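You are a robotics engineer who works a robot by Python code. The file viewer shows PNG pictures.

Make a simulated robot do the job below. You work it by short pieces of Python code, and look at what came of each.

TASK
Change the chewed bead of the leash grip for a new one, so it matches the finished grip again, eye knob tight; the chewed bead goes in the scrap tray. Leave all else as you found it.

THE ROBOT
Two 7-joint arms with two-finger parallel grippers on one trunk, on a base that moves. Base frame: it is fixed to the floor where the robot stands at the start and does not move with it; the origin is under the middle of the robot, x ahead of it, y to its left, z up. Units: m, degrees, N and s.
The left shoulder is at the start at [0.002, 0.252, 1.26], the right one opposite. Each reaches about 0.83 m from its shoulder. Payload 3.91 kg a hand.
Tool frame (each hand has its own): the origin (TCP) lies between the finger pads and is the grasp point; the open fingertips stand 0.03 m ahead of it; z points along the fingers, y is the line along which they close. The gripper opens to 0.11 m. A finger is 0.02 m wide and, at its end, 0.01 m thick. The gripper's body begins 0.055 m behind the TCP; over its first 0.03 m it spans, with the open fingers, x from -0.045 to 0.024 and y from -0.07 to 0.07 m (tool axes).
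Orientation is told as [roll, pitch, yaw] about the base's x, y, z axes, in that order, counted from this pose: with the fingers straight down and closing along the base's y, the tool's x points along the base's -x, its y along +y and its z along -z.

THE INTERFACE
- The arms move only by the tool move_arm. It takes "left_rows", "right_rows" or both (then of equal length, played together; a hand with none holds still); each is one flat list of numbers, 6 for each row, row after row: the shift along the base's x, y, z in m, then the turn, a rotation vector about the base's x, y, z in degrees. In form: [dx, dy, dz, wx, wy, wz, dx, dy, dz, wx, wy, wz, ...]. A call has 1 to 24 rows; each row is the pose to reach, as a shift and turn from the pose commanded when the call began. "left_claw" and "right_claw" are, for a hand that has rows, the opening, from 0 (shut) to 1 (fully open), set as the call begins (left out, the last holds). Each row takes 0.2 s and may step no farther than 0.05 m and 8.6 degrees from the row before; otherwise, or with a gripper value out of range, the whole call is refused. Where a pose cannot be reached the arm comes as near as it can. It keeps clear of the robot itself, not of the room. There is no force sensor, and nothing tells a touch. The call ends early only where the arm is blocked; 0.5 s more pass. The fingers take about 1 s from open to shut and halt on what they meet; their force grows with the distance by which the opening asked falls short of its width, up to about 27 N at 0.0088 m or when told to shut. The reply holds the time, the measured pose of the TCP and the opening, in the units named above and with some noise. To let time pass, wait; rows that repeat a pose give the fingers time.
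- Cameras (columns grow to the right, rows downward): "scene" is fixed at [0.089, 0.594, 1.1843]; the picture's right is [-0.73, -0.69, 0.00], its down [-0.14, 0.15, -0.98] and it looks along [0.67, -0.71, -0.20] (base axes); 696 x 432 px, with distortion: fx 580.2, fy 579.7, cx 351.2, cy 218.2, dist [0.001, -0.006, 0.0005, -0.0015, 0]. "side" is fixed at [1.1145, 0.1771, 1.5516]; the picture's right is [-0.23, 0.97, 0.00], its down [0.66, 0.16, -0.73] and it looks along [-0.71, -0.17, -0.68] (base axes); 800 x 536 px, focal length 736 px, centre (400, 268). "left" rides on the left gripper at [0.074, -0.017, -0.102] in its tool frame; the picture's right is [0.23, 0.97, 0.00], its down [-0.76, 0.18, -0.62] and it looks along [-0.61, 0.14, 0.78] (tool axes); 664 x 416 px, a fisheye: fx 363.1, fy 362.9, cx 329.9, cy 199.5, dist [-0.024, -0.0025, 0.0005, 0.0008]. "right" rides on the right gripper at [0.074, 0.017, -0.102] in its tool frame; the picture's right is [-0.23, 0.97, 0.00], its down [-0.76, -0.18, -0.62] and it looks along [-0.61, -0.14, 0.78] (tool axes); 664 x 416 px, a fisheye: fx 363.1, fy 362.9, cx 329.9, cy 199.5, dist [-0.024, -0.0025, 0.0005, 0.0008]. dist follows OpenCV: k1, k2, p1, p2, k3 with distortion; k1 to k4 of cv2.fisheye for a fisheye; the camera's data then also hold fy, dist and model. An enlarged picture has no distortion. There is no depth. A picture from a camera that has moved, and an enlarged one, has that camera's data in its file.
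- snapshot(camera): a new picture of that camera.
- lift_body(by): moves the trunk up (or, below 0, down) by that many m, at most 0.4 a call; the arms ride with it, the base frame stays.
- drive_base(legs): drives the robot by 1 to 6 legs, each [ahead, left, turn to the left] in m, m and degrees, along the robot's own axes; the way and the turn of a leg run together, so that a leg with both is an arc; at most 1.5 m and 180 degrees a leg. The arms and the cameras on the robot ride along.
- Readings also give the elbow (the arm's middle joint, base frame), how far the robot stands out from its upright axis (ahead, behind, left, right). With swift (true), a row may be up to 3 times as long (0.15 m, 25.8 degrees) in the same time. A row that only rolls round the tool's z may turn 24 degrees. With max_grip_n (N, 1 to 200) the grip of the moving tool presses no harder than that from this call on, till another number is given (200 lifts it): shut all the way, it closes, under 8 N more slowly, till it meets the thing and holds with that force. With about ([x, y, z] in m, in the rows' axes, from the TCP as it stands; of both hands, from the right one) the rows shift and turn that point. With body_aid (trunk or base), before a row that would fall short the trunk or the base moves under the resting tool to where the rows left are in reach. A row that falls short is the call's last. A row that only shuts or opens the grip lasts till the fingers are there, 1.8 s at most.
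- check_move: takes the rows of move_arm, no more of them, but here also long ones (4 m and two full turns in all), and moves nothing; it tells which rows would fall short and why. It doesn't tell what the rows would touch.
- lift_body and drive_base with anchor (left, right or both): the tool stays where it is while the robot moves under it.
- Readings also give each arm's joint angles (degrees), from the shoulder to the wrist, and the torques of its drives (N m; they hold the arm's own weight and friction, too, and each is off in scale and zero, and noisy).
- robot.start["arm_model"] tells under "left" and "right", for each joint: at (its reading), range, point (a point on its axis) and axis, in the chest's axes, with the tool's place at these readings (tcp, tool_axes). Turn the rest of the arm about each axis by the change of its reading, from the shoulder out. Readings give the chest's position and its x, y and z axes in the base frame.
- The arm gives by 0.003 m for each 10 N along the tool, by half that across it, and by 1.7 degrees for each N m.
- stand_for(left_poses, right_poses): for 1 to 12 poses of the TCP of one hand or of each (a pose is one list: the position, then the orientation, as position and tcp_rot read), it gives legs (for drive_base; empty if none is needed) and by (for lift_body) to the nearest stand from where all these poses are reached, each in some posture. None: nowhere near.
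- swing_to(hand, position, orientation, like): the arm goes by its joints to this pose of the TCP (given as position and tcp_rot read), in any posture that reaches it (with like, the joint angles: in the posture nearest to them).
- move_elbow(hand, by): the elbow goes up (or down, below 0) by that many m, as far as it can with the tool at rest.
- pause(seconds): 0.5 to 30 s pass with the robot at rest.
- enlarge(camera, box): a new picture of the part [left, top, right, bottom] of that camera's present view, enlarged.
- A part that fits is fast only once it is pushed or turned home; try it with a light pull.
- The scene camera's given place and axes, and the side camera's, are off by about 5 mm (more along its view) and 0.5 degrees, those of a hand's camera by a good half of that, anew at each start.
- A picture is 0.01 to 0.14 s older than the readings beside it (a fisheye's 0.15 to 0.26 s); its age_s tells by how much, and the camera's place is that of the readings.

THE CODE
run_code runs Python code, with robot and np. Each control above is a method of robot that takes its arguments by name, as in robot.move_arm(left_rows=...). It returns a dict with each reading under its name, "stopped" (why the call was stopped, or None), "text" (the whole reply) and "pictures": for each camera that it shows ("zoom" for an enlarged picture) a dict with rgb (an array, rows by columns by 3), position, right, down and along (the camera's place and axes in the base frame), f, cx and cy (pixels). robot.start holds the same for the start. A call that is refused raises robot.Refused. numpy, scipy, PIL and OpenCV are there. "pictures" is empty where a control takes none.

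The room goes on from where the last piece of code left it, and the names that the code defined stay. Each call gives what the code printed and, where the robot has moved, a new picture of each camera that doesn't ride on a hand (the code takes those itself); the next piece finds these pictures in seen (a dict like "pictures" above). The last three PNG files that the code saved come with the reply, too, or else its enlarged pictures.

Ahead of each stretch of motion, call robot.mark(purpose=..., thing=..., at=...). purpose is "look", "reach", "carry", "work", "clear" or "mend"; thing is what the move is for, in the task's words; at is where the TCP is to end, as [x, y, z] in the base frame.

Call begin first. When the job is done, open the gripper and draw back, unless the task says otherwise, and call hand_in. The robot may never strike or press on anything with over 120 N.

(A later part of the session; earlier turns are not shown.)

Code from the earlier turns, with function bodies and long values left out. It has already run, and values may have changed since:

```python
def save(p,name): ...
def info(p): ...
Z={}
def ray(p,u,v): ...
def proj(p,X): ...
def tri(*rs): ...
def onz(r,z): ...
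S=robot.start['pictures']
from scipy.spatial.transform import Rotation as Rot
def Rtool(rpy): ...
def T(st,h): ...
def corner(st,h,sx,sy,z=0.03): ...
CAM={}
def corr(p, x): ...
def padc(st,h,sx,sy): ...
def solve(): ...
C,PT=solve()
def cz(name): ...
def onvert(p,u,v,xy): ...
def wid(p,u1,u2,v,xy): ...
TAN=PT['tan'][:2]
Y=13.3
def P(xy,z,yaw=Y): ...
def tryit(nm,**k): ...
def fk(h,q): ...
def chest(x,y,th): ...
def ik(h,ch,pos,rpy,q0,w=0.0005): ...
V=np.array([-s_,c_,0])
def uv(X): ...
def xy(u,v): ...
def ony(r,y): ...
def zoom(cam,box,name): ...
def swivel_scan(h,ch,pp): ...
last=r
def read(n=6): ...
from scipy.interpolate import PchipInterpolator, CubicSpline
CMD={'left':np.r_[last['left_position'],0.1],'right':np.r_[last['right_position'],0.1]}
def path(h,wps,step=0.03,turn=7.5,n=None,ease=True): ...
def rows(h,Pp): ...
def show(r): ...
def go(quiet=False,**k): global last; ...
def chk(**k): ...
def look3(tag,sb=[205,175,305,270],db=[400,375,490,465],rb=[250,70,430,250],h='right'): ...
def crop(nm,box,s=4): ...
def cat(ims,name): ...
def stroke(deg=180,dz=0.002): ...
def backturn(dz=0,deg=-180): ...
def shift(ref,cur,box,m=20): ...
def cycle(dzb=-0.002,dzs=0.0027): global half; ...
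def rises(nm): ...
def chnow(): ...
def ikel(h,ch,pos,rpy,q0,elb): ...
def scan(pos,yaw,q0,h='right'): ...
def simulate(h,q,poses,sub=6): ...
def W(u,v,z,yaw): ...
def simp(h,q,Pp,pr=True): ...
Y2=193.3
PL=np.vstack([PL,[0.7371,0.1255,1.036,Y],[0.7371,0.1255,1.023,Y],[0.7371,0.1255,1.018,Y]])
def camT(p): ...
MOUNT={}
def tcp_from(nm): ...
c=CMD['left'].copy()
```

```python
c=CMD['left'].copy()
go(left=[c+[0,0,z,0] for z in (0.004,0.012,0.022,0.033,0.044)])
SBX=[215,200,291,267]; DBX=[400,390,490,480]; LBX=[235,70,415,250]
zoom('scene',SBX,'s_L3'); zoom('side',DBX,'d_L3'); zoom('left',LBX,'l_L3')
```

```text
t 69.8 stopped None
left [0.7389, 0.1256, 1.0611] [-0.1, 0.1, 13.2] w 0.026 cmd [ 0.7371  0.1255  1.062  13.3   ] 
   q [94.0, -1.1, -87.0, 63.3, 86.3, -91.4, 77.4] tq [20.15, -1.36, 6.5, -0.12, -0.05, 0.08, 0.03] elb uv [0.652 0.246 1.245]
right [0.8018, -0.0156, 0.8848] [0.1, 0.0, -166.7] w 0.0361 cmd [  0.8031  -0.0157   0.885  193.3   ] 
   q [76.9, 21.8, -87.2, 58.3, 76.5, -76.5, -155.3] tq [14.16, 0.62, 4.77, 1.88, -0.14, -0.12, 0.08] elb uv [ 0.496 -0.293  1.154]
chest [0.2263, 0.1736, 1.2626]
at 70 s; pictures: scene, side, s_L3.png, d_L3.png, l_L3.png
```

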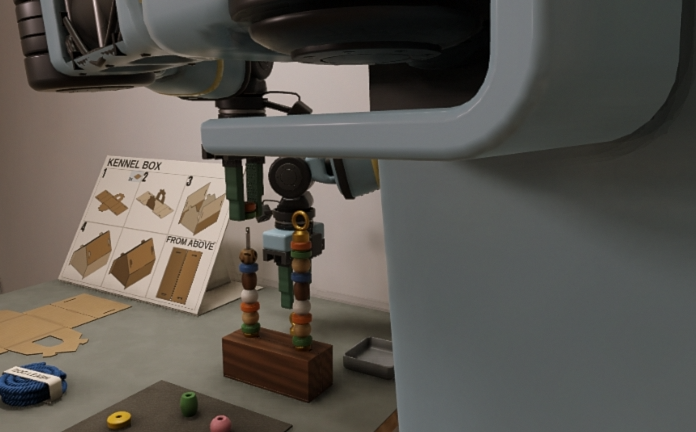

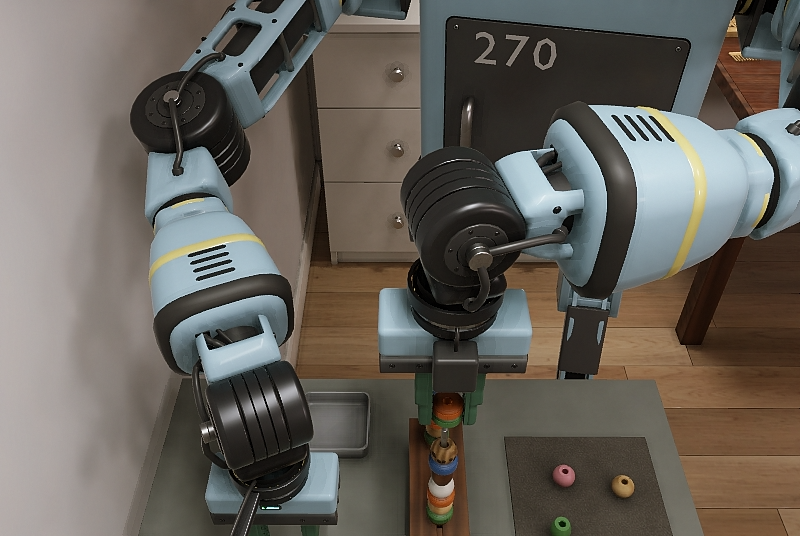

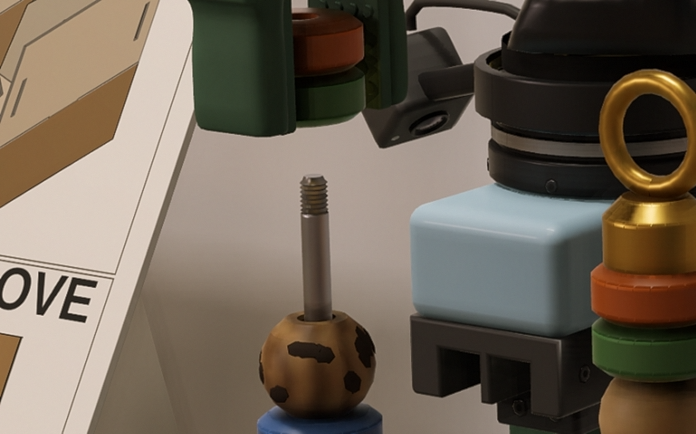

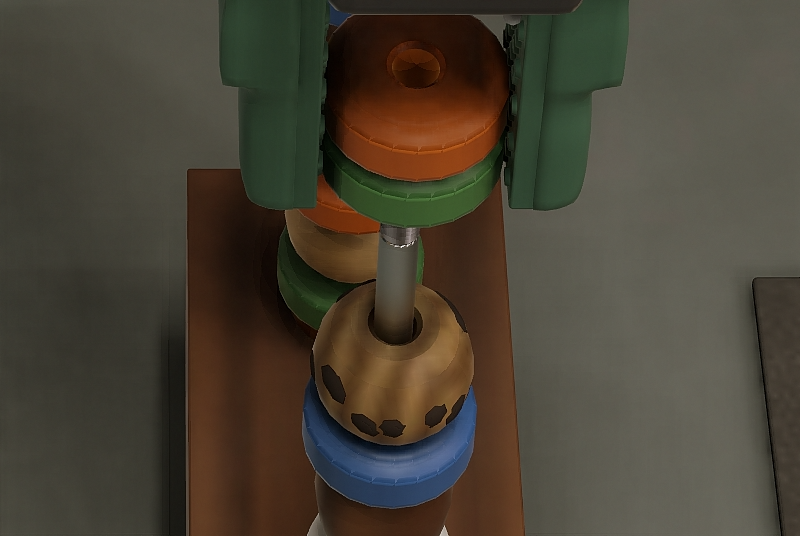

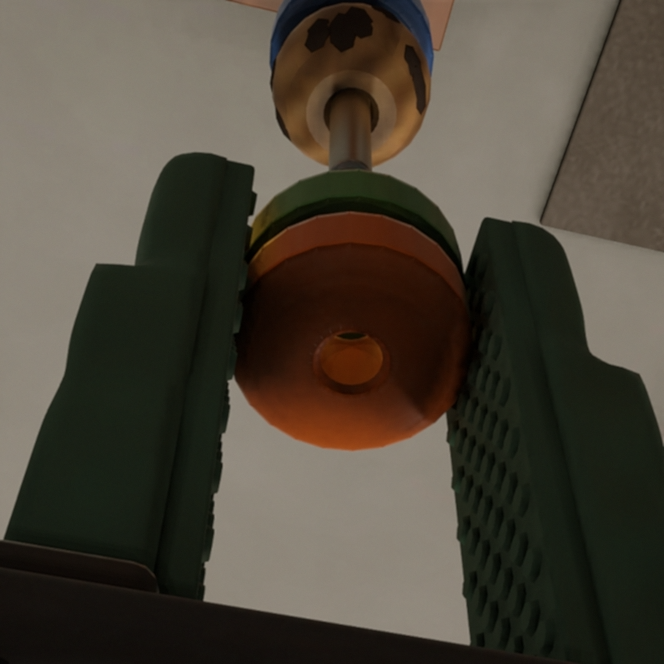

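```python
zoom('side',[280,380,390,470],'d_tray')
def Rof(p): 
    t=p[4] if len(p)>4 else 0
    return Rot.from_rotvec(V*np.radians(t)).as_matrix()@Rtool([0,0,p[3]])
def simp5(h,q,Pp):
    o=simulate(h,q,[(np.array(p[:3]),Rof(p)) for p in Pp])
    for p,(qq,el) in zip(Pp,o): print(uv(p[:3]).round(3),np.round(p[3:]),np.round(qq),el.round(3))
    return o[-1][0]
PR=path('right',[W(0.785,-0.175,0.97,Y2),W(0.775,-0.12,1.045,Y2),W(0.75,-0.06,1.062,Y2),[0.7371,0.1252,1.045,Y2]],step=0.03)
PR=np.vstack([PR]+[[0.7371,0.1252,z,Y2] for z in (1.022,1.006,1.0)])
PL=path('left',[[0.73,0.22,1.08,Y],[0.70,0.47,1.10,Y]],n=len(PR))
print(np.c_[PL,PR].round(3)); 
q=simp('right',last['right_joint angles'],PR)
def W5(u,v,z,t): return np.r_[W(u,v,z,Y2),t]
q=simp5('right',q,[W5(0.746,-0.048,1.056,0),W5(0.755,-0.11,1.04,3),W5(0.735,-0.15,0.98,10),W5(0.68,-0.165,0.91,20),W5(0.63,-0.165,0.865,27),W5(0.62,-0.165,0.84,28)])
chk(left=PL,right=PR)
```

```text
[[  0.736   0.142   1.066  13.3     0.804  -0.012   0.903 193.3  ]
 [  0.735   0.162   1.07   13.3     0.804  -0.007   0.924 193.3  ]
 [  0.733   0.186   1.075  13.3     0.804   0.001   0.948 193.3  ]
 [  0.731   0.211   1.079  13.3     0.804   0.011   0.972 193.3  ]
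 [  0.728   0.239   1.082  13.3     0.801   0.025   1.    193.3  ]
 [  0.725   0.268   1.086  13.3     0.793   0.041   1.026 193.3  ]
 [  0.722   0.297   1.089  13.3     0.783   0.059   1.044 193.3  ]
 [  0.719   0.326   1.092  13.3     0.769   0.08    1.054 193.3  ]
 [  0.716   0.355   1.095  13.3     0.753   0.102   1.06  193.3  ]
 [  0.712   0.383   1.097  13.3     0.742   0.116   1.061 193.3  ]
 [  0.709   0.409   1.098  13.3     0.737   0.125   1.045 193.3  ]
 [  0.706   0.433   1.099  13.3     0.737   0.125   1.022 193.3  ]
 [  0.703   0.453   1.1    13.3     0.737   0.125   1.006 193.3  ]
 [  0.7     0.47    1.1    13.3     0.737   0.125   1.    193.3  ]]
[ 0.779 -0.197  0.903] 193 [  78.   22.  -87.   60.   77.  -78. -155.] [ 0.496 -0.298  1.161]
[ 0.781 -0.191  0.924] 193 [  80.   23.  -86.   62.   78.  -80. -153.] [ 0.498 -0.3    1.171]
[ 0.783 -0.184  0.948] 193 [  82.   22.  -86.   63.   79.  -83. -152.] [ 0.501 -0.3    1.182]
[ 0.785 -0.174  0.972] 193 [  84.   22.  -85.   65.   79.  -85. -151.] [ 0.504 -0.299  1.193]
[ 0.785 -0.16   1.   ] 193 [  86.   21.  -84.   67.   80.  -88. -148.] [ 0.508 -0.297  1.206]
[ 0.781 -0.142  1.026] 193 [  88.   21.  -84.   69.   82.  -91. -145.] [ 0.512 -0.294  1.217]
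[ 0.776 -0.122  1.044] 193 [  90.   20.  -83.   72.   82.  -92. -142.] [ 0.516 -0.289  1.225]
[ 0.767 -0.099  1.054] 193 [  91.   19.  -83.   74.   83.  -94. -138.] [ 0.519 -0.283  1.229]
[ 0.756 -0.074  1.06 ] 193 [  91.   17.  -82.   77.   83.  -94. -134.] [ 0.523 -0.276  1.23 ]
[ 0.749 -0.057  1.061] 193 [  91.   16.  -83.   79.   83.  -95. -131.] [ 0.526 -0.269  1.23 ]
[ 0.746 -0.048  1.045] 193 [  89.   15.  -83.   79.   82.  -93. -130.] [ 0.527 -0.265  1.222]
[ 0.746 -0.048  1.022] 193 [  88.   15.  -84.   79.   81.  -91. -130.] [ 0.526 -0.264  1.21 ]
[ 0.746 -0.048  1.006] 193 [  86.   15.  -85.   78.   80.  -90. -130.] [ 0.525 -0.263  1.202]
[ 0.746 -0.048  1.   ] 193 [  86.   15.  -86.   78.   79.  -89. -130.] [ 0.524 -0.262  1.199]
[ 0.746 -0.048  1.056] [193.   0.] [  90.   15.  -83.   79.   83.  -94. -130.] [ 0.527 -0.265  1.227]
[ 0.755 -0.11   1.04 ] [193.   3.] [  89.   20.  -83.   75.   84.  -95. -139.] [ 0.514 -0.29   1.222]
[ 0.735 -0.15   0.98 ] [193.  10.] [  84.   23.  -85.   72.   85.  -94. -144.] [ 0.502 -0.304  1.194]
[ 0.68  -0.165  0.91 ] [193.  20.] [  77.   26.  -88.   73.   87.  -95. -145.] [ 0.483 -0.314  1.158]
[ 0.63  -0.165  0.865] [193.  27.] [  72.   27.  -91.   75.   88.  -95. -144.] [ 0.468 -0.32   1.132]
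[ 0.62  -0.165  0.84 ] [193.  28.] [  70.   27.  -92.   73.   87.  -93. -145.] [ 0.464 -0.316  1.12 ]
every row is in reach
at 70 s; pictures: scene, side, d_tray.png
```

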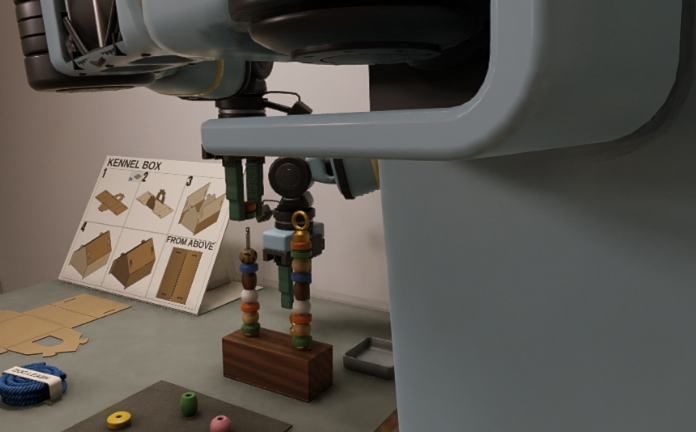

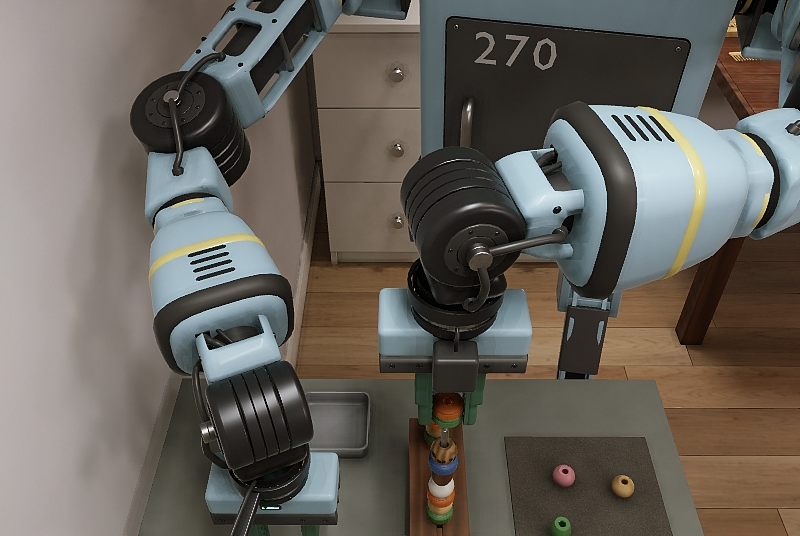

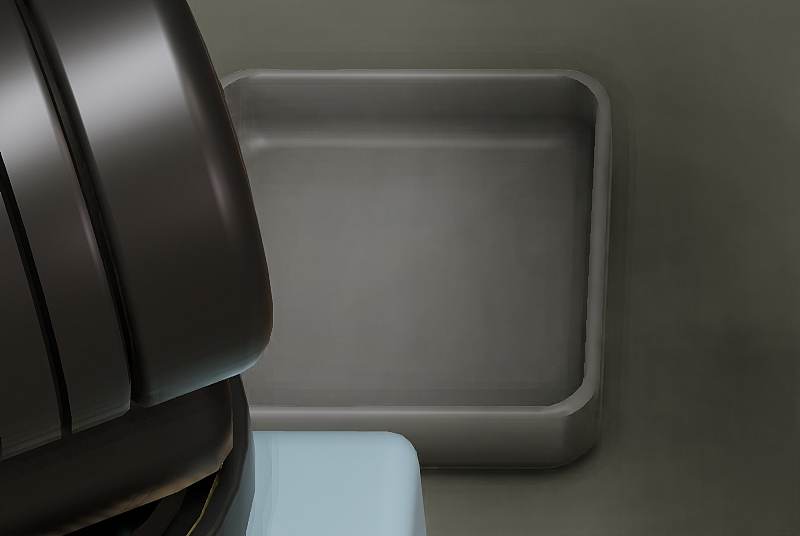

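```python
robot.mark(purpose='reach',thing='chewed bead',at=[0.7371,0.1252,1.0])
go(left=PL,right=PR)
zoom('scene',SBX,'s_C1'); zoom('side',DBX,'d_C1'); zoom('right',[250,70,430,250],'r_C1')
```

```text
t 73.1 stopped None
left [0.6988, 0.4719, 1.1003] [-0.1, 0.1, 13.2] w 0.026 cmd [ 0.7   0.47  1.1  13.3 ] 
   q [95.4, 53.2, -82.9, 100.2, 90.3, -96.0, 60.0] tq [16.27, -0.16, 7.13, -0.6, -0.12, -0.01, -0.03] elb uv [0.608 0.549 1.257]
right [0.7368, 0.1245, 0.9998] [0.1, 0.0, -166.7] w 0.0361 cmd [  0.7371   0.1252   1.     193.3   ] 
   q [85.6, 14.7, -85.2, 77.9, 79.0, -89.6, -130.3] tq [14.18, -0.59, 5.67, 1.82, -0.09, -0.05, 0.01] elb uv [ 0.523 -0.261  1.196]
chest [0.2265, 0.1728, 1.2627]
at 73 s; pictures: scene, side, s_C1.png, d_C1.png, r_C1.png
```

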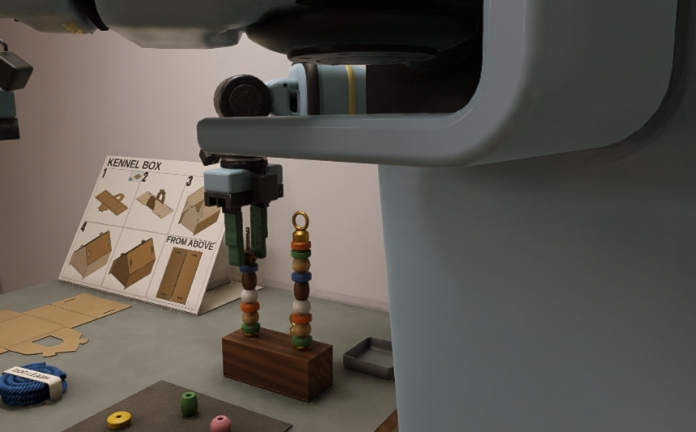

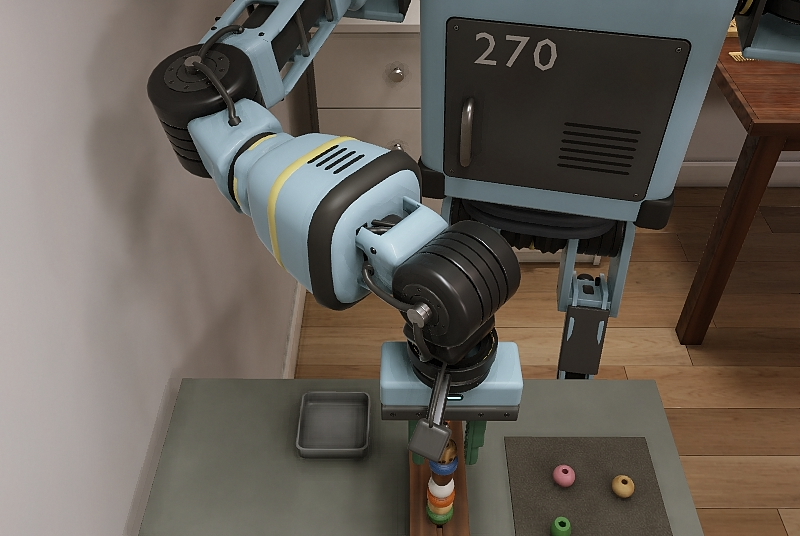

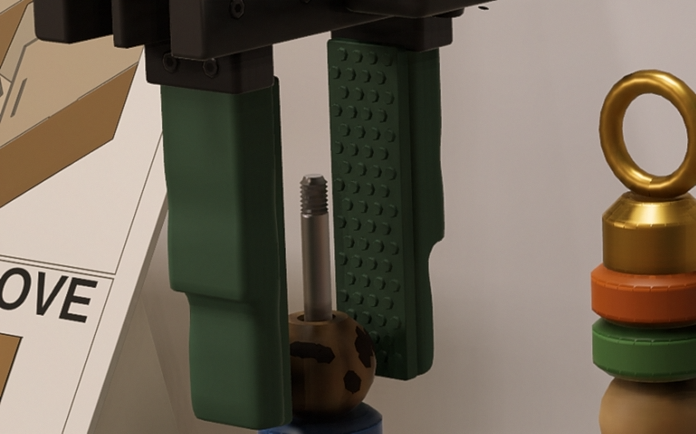

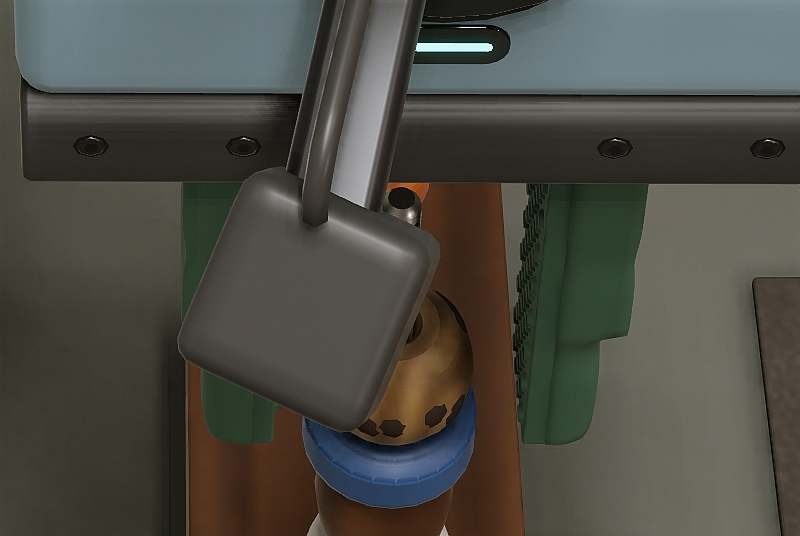

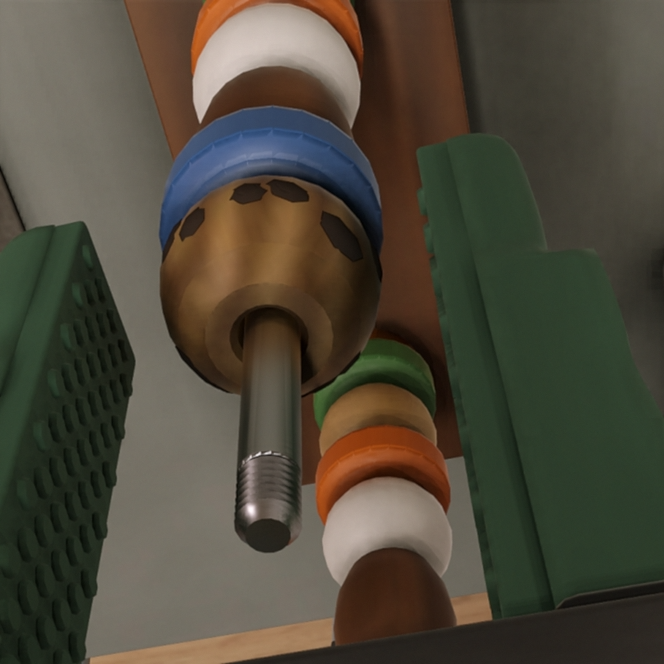

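```python
RBX=[250,70,430,250]
robot.mark(purpose='carry',thing='chewed bead: off the rod, into the scrap tray',at=[float(x) for x in np.r_[xy(0.618,-0.165),0.838]])
c=CMD['right'].copy()
go(right=[c.copy()],right_claw=0.0,max_grip_n=20,quiet=True); print(last['right_gripper_width'])
zoom('right',RBX,'r_C2')
go(right=[c+[0,0,z,0] for z in (0.004,0.013,0.025,0.038,0.051,0.062)])
zoom('scene',SBX,'s_C3'); zoom('side',DBX,'d_C3'); zoom('right',RBX,'r_C3')
```

```text
0.0233
t 75.9 stopped None
left [0.6988, 0.4717, 1.1002] [-0.1, 0.1, 13.2] w 0.026 cmd [ 0.7   0.47  1.1  13.3 ] 
   q [95.4, 53.1, -82.9, 100.1, 90.3, -96.0, 60.0] tq [15.91, -0.27, 7.17, -0.24, -0.07, 0.07, 0.06] elb uv [0.608 0.549 1.257]
right [0.7371, 0.1243, 1.0619] [0.1, 0.0, -166.7] w 0.0233 cmd [  0.7371   0.1252   1.062  193.3   ] 
   q [90.4, 15.2, -81.6, 79.5, 82.6, -95.5, -129.5] tq [13.91, -1.04, 5.7, 1.26, 0.01, -0.09, -0.01] elb uv [ 0.528 -0.266  1.225]
chest [0.2263, 0.1727, 1.2627]
at 76 s; pictures: scene, side, s_C3.png, d_C3.png, r_C3.png
```

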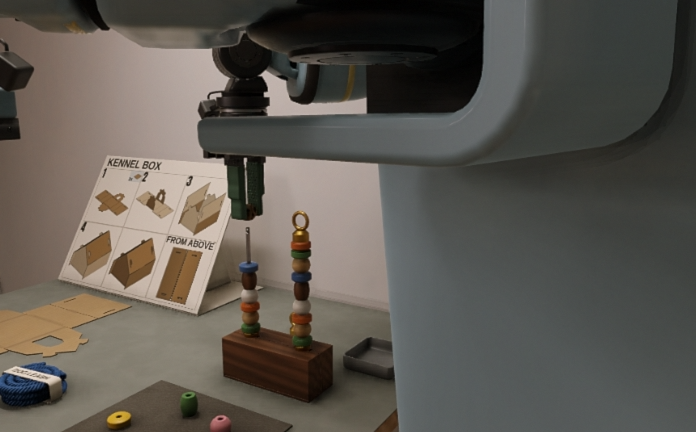

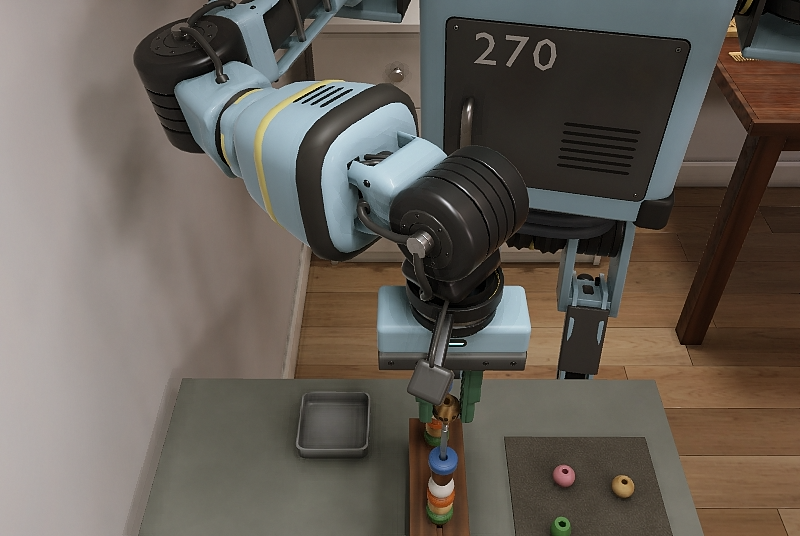

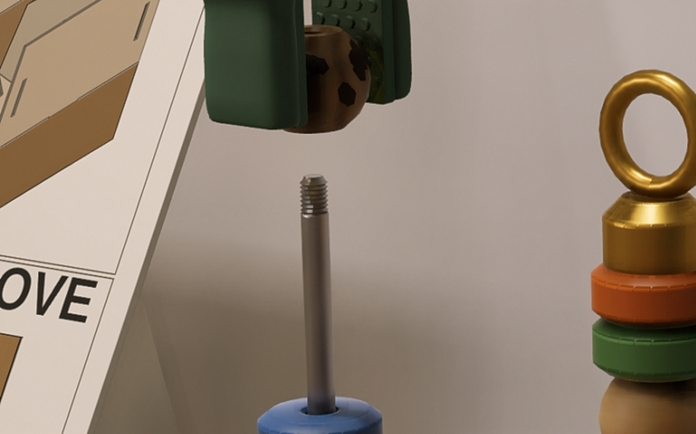

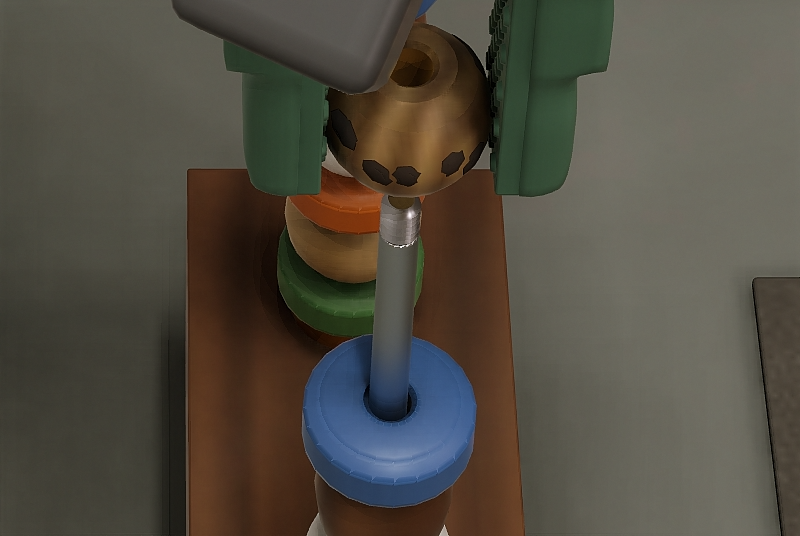

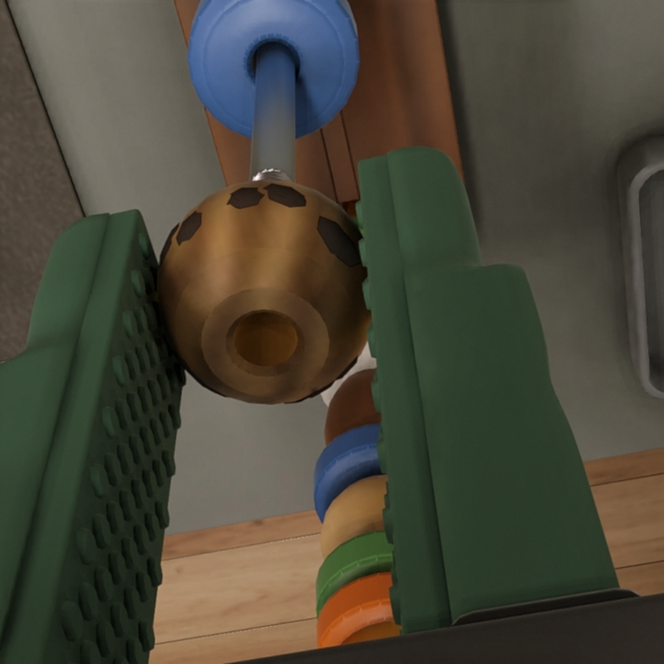

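```python
p=cz('d_tray')
top=tri(ray(p,590,410),ray(p,590,410))[0] if False else None
for z in (0.820,0.823): print(z,[uv(onz(ray(p,u,v),z)).round(4) for u,v in ((420,410),(420,72),(600,240))])
print('base front',uv(onz(ray(p,480,466),0.8005)))
for h in CMD: CMD[h]=np.r_[CMD[h],0][:5]
def five(w): return np.r_[np.array(w,float),0][:5]
def path(h,wps,step=0.03,turn=7.0,n=None,ease=True):
    Wp=np.array([CMD[h]]+[five(w) for w in wps])
    seg=np.maximum(np.linalg.norm(np.diff(Wp[:,:3],axis=0),axis=1)/step,np.linalg.norm(np.diff(Wp[:,3:],axis=0),axis=1)/turn)
    s=np.r_[0,np.cumsum(np.maximum(seg,1e-3))]
    if n is None: n=max(1,int(np.ceil(s[-1]*(1.15 if ease else 1))))
    t=np.arange(1,n+1)/n
    if ease: t=0.6*t+0.4*(3*t**2-2*t**3)
    f=PchipInterpolator(s,Wp,axis=0)
    return f(t*s[-1])
def rows(h,Pp):
    out=[]; c=CMD[h]
    for p in Pp:
        p=five(p)
        if abs(p[4])<1e-9 and abs(c[4])<1e-9: w=[0,0,p[3]-c[3]]
        else: w=np.degrees(Rot.from_matrix(Rof(p)@Rof(c).T).as_rotvec())
        out+=[float(x) for x in np.r_[p[:3]-c[:3],w]]
    return out
def go(quiet=False,**k):
    global last
    a={}
    for h in ('left','right'):
        if h in k: a[h+'_rows']=rows(h,k[h])
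    for kk in k:
        if kk not in ('left','right'): a[kk]=k[kk]
    r=robot.move_arm(**a); last=r
    for h in ('left','right'):
        if h in k: CMD[h]=five(k[h][-1])
    if not quiet or r['stopped']: show(r)
    if r['stopped']: print(r['text'])
    return r
PT_=path('right',[W5(0.757,-0.11,1.047,4),W5(0.742,-0.15,0.985,13),W5(0.685,-0.165,0.915,24),W5(0.632,-0.165,0.87,31),W5(0.616,-0.165,0.843,32)])
PT_=np.vstack([PT_,W5(0.615,-0.165,0.8375,32)])
q=simp5('right',last['right_joint angles'],PT_); chk(right=PT_)
```

```text
0.82 [array([ 0.6409, -0.1598,  0.82  ]), array([ 0.5588, -0.165 ,  0.82  ]), array([ 0.6011, -0.126 ,  0.82  ])]
0.823 [array([ 0.6429, -0.1595,  0.823 ]), array([ 0.5611, -0.1646,  0.823 ]), array([ 0.6032, -0.1258,  0.823 ])]
base front [ 0.641  -0.1491  0.8005]
[ 0.752 -0.067  1.061] [193.   1.] [  90.   16.  -82.   78.   83.  -96. -133.] [ 0.524 -0.272  1.227]
[ 0.757 -0.089  1.056] [193.   2.] [  90.   18.  -82.   75.   84.  -96. -136.] [ 0.521 -0.279  1.226]
[ 0.757 -0.109  1.047] [193.   4.] [  89.   19.  -82.   73.   84.  -96. -139.] [ 0.517 -0.286  1.223]
[ 0.752 -0.127  1.03 ] [193.   7.] [  88.   20.  -83.   72.   85.  -97. -142.] [ 0.513 -0.291  1.215]
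[ 0.746 -0.142  1.003] [193.  11.] [  86.   20.  -84.   68.   86.  -97. -145.] [ 0.511 -0.291  1.202]
[ 0.739 -0.153  0.976] [193.  14.] [  84.   20.  -85.   65.   86.  -98. -148.] [ 0.51  -0.289  1.19 ]
[ 0.722 -0.16   0.952] [193.  18.] [  82.   21.  -86.   64.   87.  -98. -149.] [ 0.505 -0.291  1.178]
[ 0.699 -0.164  0.929] [193.  22.] [  79.   22.  -87.   66.   88.  -99. -149.] [ 0.497 -0.297  1.164]
[ 0.678 -0.165  0.909] [193.  25.] [  77.   23.  -88.   67.   88.  -99. -148.] [ 0.491 -0.301  1.152]
[ 0.656 -0.166  0.892] [193.  28.] [  75.   24.  -88.   69.   89. -100. -147.] [ 0.483 -0.305  1.142]
[ 0.637 -0.165  0.876] [193.  31.] [  73.   25.  -89.   70.   89. -100. -146.] [ 0.476 -0.308  1.132]
[ 0.624 -0.165  0.859] [193.  32.] [  71.   25.  -90.   71.   89.  -99. -146.] [ 0.471 -0.31   1.123]
[ 0.616 -0.165  0.843] [193.  32.] [  69.   25.  -90.   70.   88.  -97. -146.] [ 0.467 -0.309  1.116]
[ 0.615 -0.165  0.838] [193.  32.] [  69.   25.  -91.   70.   88.  -97. -147.] [ 0.467 -0.307  1.113]
every row is in reach
at 76 s; pictures: scene, side
```

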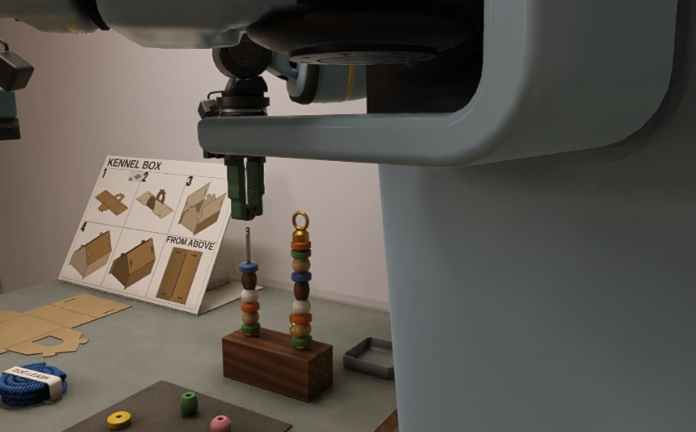

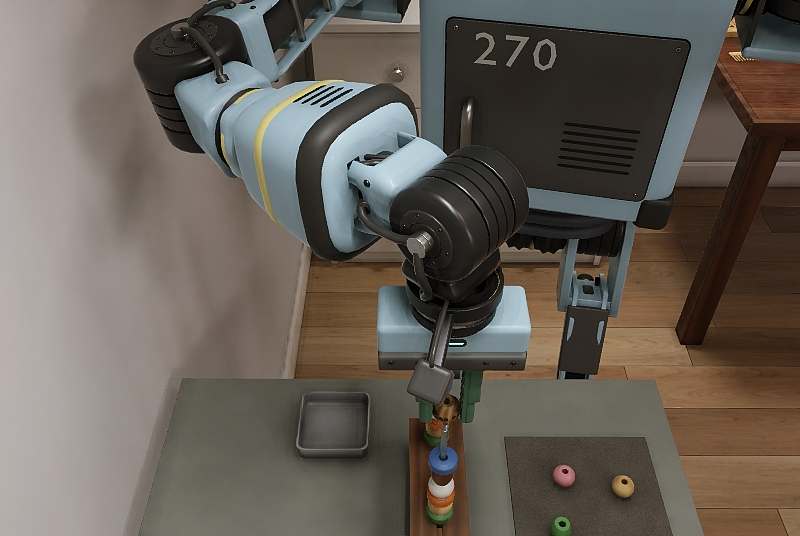

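```python
robot.mark(purpose='carry',thing='chewed bead into the scrap tray',at=[float(x) for x in PT_[-1][:3]])
go(right=PT_)
zoom('right',[200,20,430,250],'r_T1'); zoom('scene',[335,320,410,390],'s_T1')
```

```text
t 79.2 stopped None
left [0.699, 0.4718, 1.1003] [-0.1, 0.1, 13.2] w 0.026 cmd [ 0.7   0.47  1.1  13.3   0.  ] 
   q [95.2, 53.0, -83.0, 100.0, 90.3, -95.9, 60.0] tq [16.43, -0.01, 7.4, -0.79, -0.01, 0.12, 0.02] elb uv [0.61  0.545 1.258]
right [0.6364, -0.0178, 0.839] [-0.1, -31.8, -166.6] w 0.0233 cmd [  0.6365  -0.0191   0.8375 193.3     32.    ] 
   q [68.7, 25.2, -90.5, 70.4, 87.5, -96.6, -146.5] tq [12.74, 0.87, 5.12, 2.11, 0.14, -0.51, 0.01] elb uv [ 0.467 -0.312  1.115]
chest [0.227, 0.1735, 1.2628]
at 79 s; pictures: scene, side, r_T1.png, s_T1.png
```

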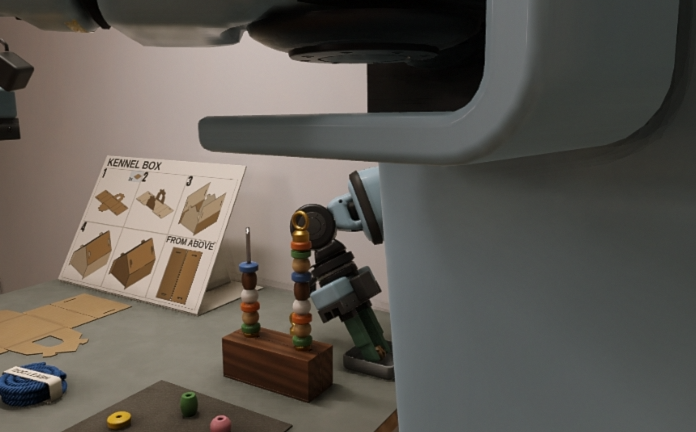

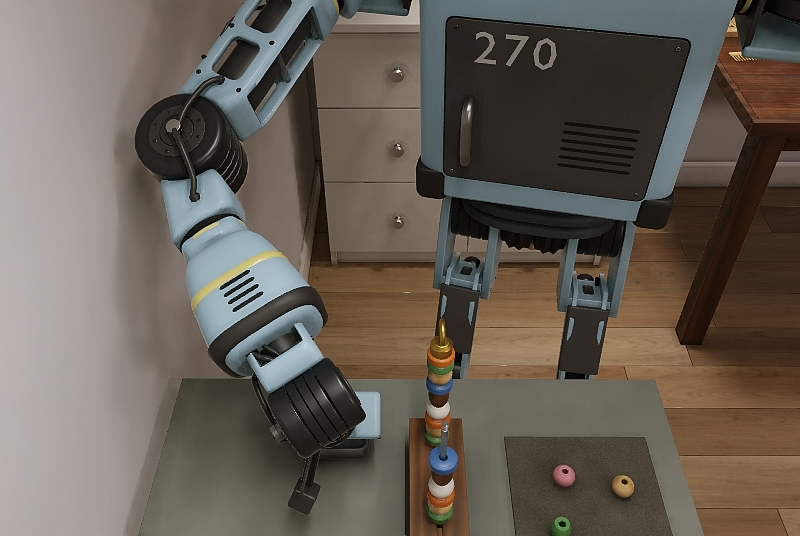

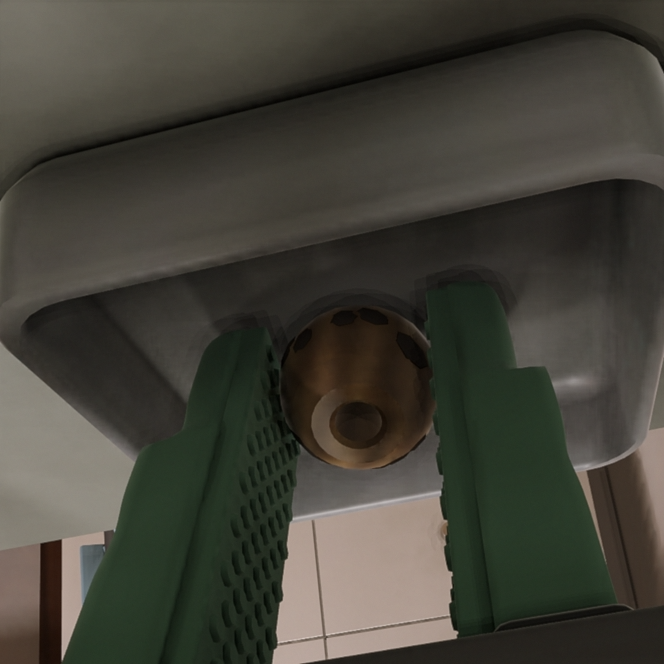

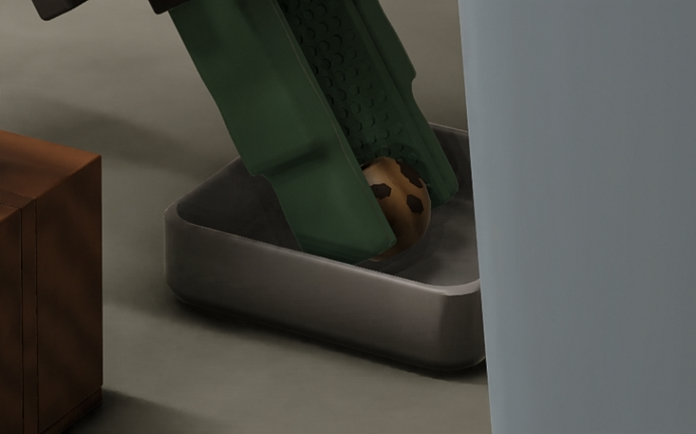

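```python
tu,tv,_=uv(TAN); print(tu,tv)
PA=path('right',[W5(0.635,-0.165,0.875,31),W5(0.69,-0.165,0.925,23),W5(0.744,-0.15,0.995,12),W5(0.758,-0.10,1.06,3),W5(0.752,-0.03,1.072,0),W5(0.72,0.09,1.025,0),W5(tu+0.003,tv-0.005,0.93,0),W5(tu,tv,0.875,0)],step=0.036)
print(len(PA))
o=simulate('right',last['right_joint angles'],[(p[:3],Rof(p)) for p in PA]+[(np.r_[TAN,0.837],Rtool([0,0,Y2]))])
cp,cR=chnow()
NG=np.array([np.r_[PT['near'][:2],z] for z in np.linspace(0.87,1.037,20)])
for i,(q,el) in enumerate(o):
    pts=cp+fk('right',q)[2]@cR.T
    e,w=pts[3],pts[5]
    best=min((np.linalg.norm(NG-(e+(w-e)*t),axis=1).min()-0.014-rad,t) for t,rad in ((0,.065),(.2,.05),(.35,.06),(.5,.07),(.62,.078),(.8,.055),(1,.07)))
    print(i,uv(PA[min(i,len(PA)-1)][:3]).round(3),q.round(),el.round(3),np.round(best,3))
chk(right=PA)
```

```text
0.6858503045643124 0.16158799396525608
22
0 [ 0.623 -0.165  0.856] [  70.   25.  -90.   71.   88.  -98. -146.] [ 0.471 -0.309  1.122] [0.051 1.   ]
1 [ 0.635 -0.165  0.875] [  72.   25.  -89.   71.   89. -100. -146.] [ 0.476 -0.309  1.131] [0.056 1.   ]
2 [ 0.653 -0.165  0.893] [  74.   24.  -88.   69.   89. -100. -147.] [ 0.483 -0.306  1.141] [0.065 1.   ]
3 [ 0.675 -0.166  0.911] [  77.   23.  -87.   68.   88. -100. -147.] [ 0.49  -0.303  1.153] [0.078 1.   ]
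4 [ 0.697 -0.164  0.932] [  79.   23.  -86.   67.   88.  -99. -148.] [ 0.496 -0.3    1.165] [0.092 1.   ]
5 [ 0.72  -0.162  0.957] [  82.   21.  -85.   66.   87.  -99. -148.] [ 0.504 -0.295  1.179] [0.11 0.62]
6 [ 0.74  -0.155  0.983] [  84.   21.  -84.   66.   86.  -98. -148.] [ 0.509 -0.291  1.193] [0.122 0.62 ]
7 [ 0.747 -0.141  1.012] [  86.   21.  -83.   70.   85.  -98. -144.] [ 0.511 -0.294  1.207] [0.133 0.62 ]
8 [ 0.753 -0.12   1.045] [  89.   20.  -82.   74.   85.  -97. -140.] [ 0.515 -0.291  1.221] [0.145 0.62 ]
9 [ 0.759 -0.093  1.062] [  90.   18.  -81.   75.   84.  -97. -137.] [ 0.522 -0.279  1.229] [0.146 0.62 ]
10 [ 0.756 -0.057  1.07 ] [  91.   15.  -81.   76.   83.  -96. -132.] [ 0.53  -0.263  1.232] [0.138 0.62 ]
11 [ 0.75  -0.02   1.072] [  91.   11.  -81.   77.   83.  -96. -128.] [ 0.537 -0.242  1.232] [0.129 0.62 ]
12 [0.743 0.015 1.064] [  90.    7.  -82.   76.   82.  -96. -125.] [ 0.544 -0.22   1.228] [0.117 0.62 ]
13 [0.734 0.049 1.05 ] [  89.    3.  -83.   76.   81.  -95. -121.] [ 0.548 -0.197  1.221] [0.104 0.62 ]
14 [0.724 0.078 1.033] [  88.   -0.  -84.   75.   80.  -93. -119.] [ 0.55  -0.177  1.211] [0.092 0.62 ]
15 [0.715 0.102 1.015] [  86.   -3.  -86.   74.   78.  -92. -117.] [ 0.551 -0.159  1.202] [0.083 0.62 ]
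16 [0.705 0.124 0.993] [  84.   -6.  -87.   72.   77.  -90. -115.] [ 0.549 -0.142  1.19 ] [0.073 0.62 ]
17 [0.696 0.142 0.967] [  82.   -9.  -89.   70.   75.  -88. -114.] [ 0.546 -0.127  1.176] [0.061 0.5  ]
18 [0.69  0.154 0.942] [  79.  -11.  -91.   68.   73.  -86. -114.] [ 0.542 -0.115  1.163] [0.051 0.5  ]
19 [0.688 0.158 0.918] [  77.  -12.  -93.   66.   72.  -84. -114.] [ 0.538 -0.108  1.152] [0.042 0.5  ]
20 [0.686 0.161 0.896] [  75.  -13.  -94.   63.   71.  -81. -115.] [ 0.533 -0.102  1.141] [0.034 0.5  ]
21 [0.686 0.162 0.875] [  73.  -13.  -95.   61.   70.  -79. -116.] [ 0.529 -0.096  1.131] [0.028 0.5  ]
22 [0.686 0.162 0.875] [  70.  -15.  -97.   55.   68.  -76. -119.] [ 0.519 -0.083  1.115] [0.024 0.5  ]
every row is in reach
at 79 s; pictures: scene, side
```

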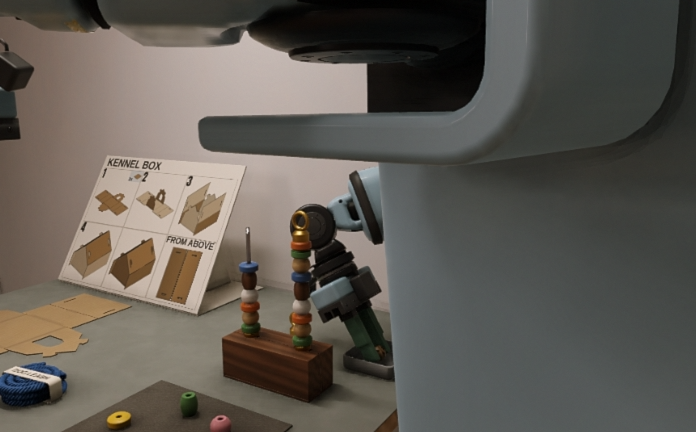

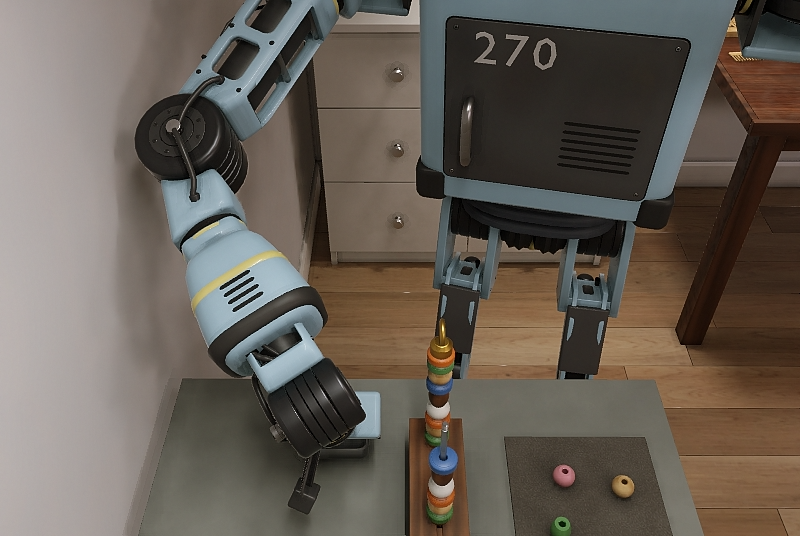

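```python
robot.mark(purpose='clear',thing='chewed bead in the scrap tray',at=[float(x) for x in CMD['right'][:3]])
go(right=[CMD['right'].copy()],right_claw=0.35,quiet=True)
zoom('right',[200,20,430,250],'r_T2')
robot.mark(purpose='reach',thing='new tan bead',at=[float(TAN[0]),float(TAN[1]),0.837])
go(right=PA)
zoom('side',[570,420,680,520],'d_N1'); zoom('right',[230,20,430,220],'r_N1')
for nm in ('d_N1','r_N1'):
    print(nm,[(sx,sy,proj(cz(nm),padc(last,'right',sx,sy)).round(0).tolist()) for sx in (-1,1) for sy in (-1,1)],proj(cz(nm),PT['tan']))
```

```text
t 84.8 stopped None
left [0.699, 0.4717, 1.1] [-0.1, 0.2, 13.2] w 0.026 cmd [ 0.7   0.47  1.1  13.3   0.  ] 
   q [95.3, 53.1, -82.9, 100.0, 90.3, -95.9, 60.0] tq [16.78, -0.02, 7.78, 0.18, -0.03, 0.03, 0.08] elb uv [0.613 0.548 1.261]
right [0.6303, 0.3156, 0.8765] [0.1, -0.1, -166.9] w 0.0385 cmd [  0.6303   0.315    0.875  193.3      0.    ] 
   q [73.8, -13.7, -95.7, 60.5, 70.3, -79.3, -116.0] tq [11.66, -5.03, 4.56, 2.36, -0.16, 0.03, 0.05] elb uv [ 0.528 -0.097  1.135]
chest [0.2275, 0.1734, 1.2625]
d_N1 [(-1, -1, [508.0, 227.0]), (-1, 1, [316.0, 226.0]), (1, -1, [531.0, 313.0]), (1, 1, [336.0, 313.0])] [397.4004 329.2163]
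r_N1 [(-1, -1, [179.0, 499.0]), (-1, 1, [453.0, 445.0]), (1, -1, [132.0, 373.0]), (1, 1, [428.0, 309.0])] [302.9278 337.2382]
at 85 s; pictures: scene, side, r_T2.png, d_N1.png, r_N1.png
```

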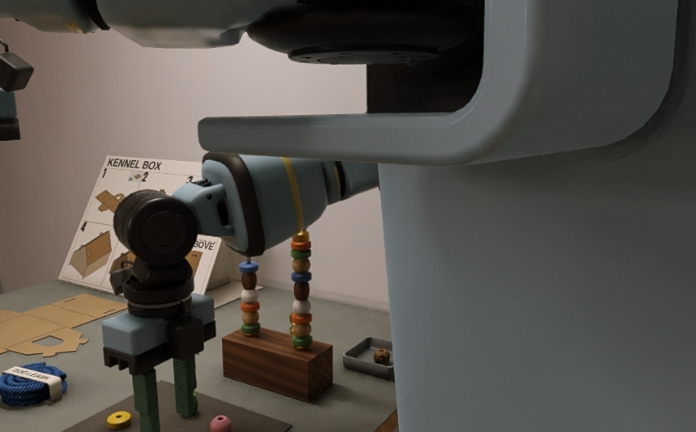

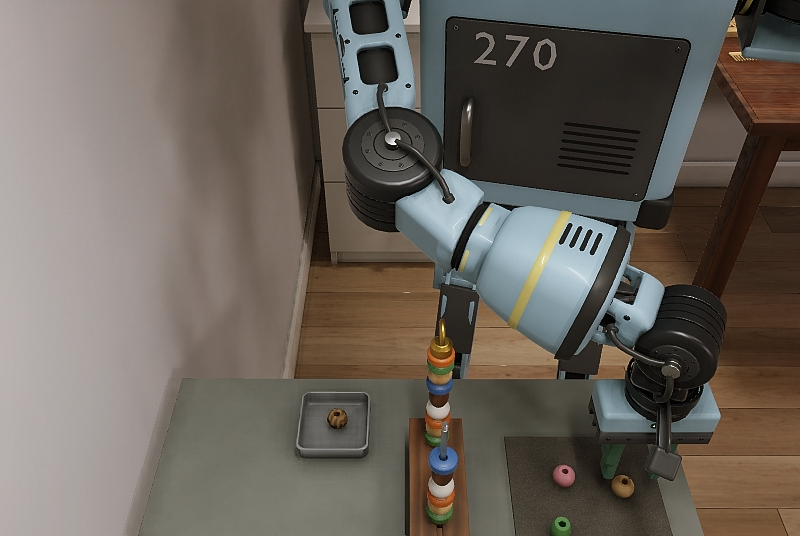

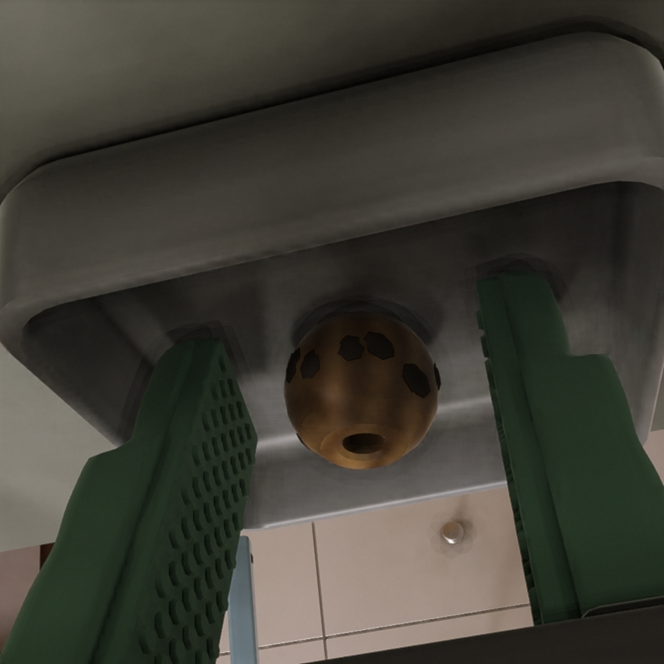

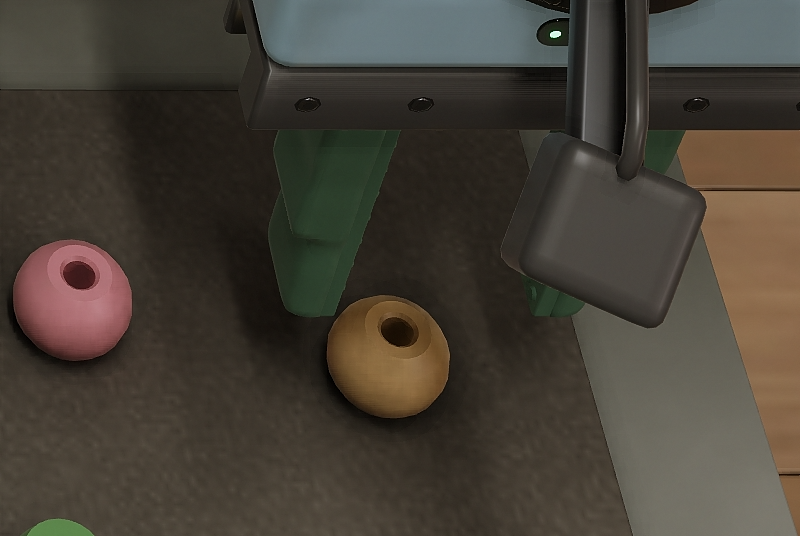

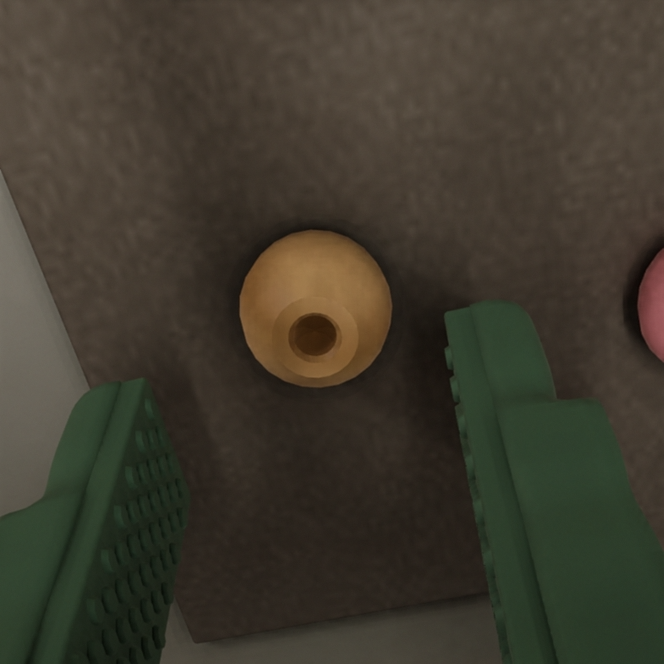

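```python
go(right=[W5(tu,tv,z,0) for z in (0.859,0.845,0.8385,0.8365)])
zoom('right',RBX,'r_N2'); zoom('side',[570,440,680,530],'d_N2')
```

```text
t 85.9 stopped None
left [0.6989, 0.4716, 1.1003] [-0.1, 0.1, 13.2] w 0.026 cmd [ 0.7   0.47  1.1  13.3   0.  ] 
   q [95.3, 53.1, -82.9, 100.1, 90.3, -96.0, 60.0] tq [16.84, -0.02, 7.2, -0.31, 0.06, 0.06, 0.05] elb uv [0.613 0.548 1.261]
right [0.6296, 0.3152, 0.8378] [0.1, -0.1, -166.9] w 0.0385 cmd [  0.6303   0.315    0.8365 193.3      0.    ] 
   q [69.9, -15.6, -97.4, 54.3, 68.3, -75.6, -118.8] tq [10.75, -7.18, 4.16, 1.83, -0.16, 0.05, 0.07] elb uv [ 0.519 -0.082  1.114]
chest [0.2274, 0.1735, 1.2625]
at 86 s; pictures: scene, side, r_N2.png, d_N2.png
```

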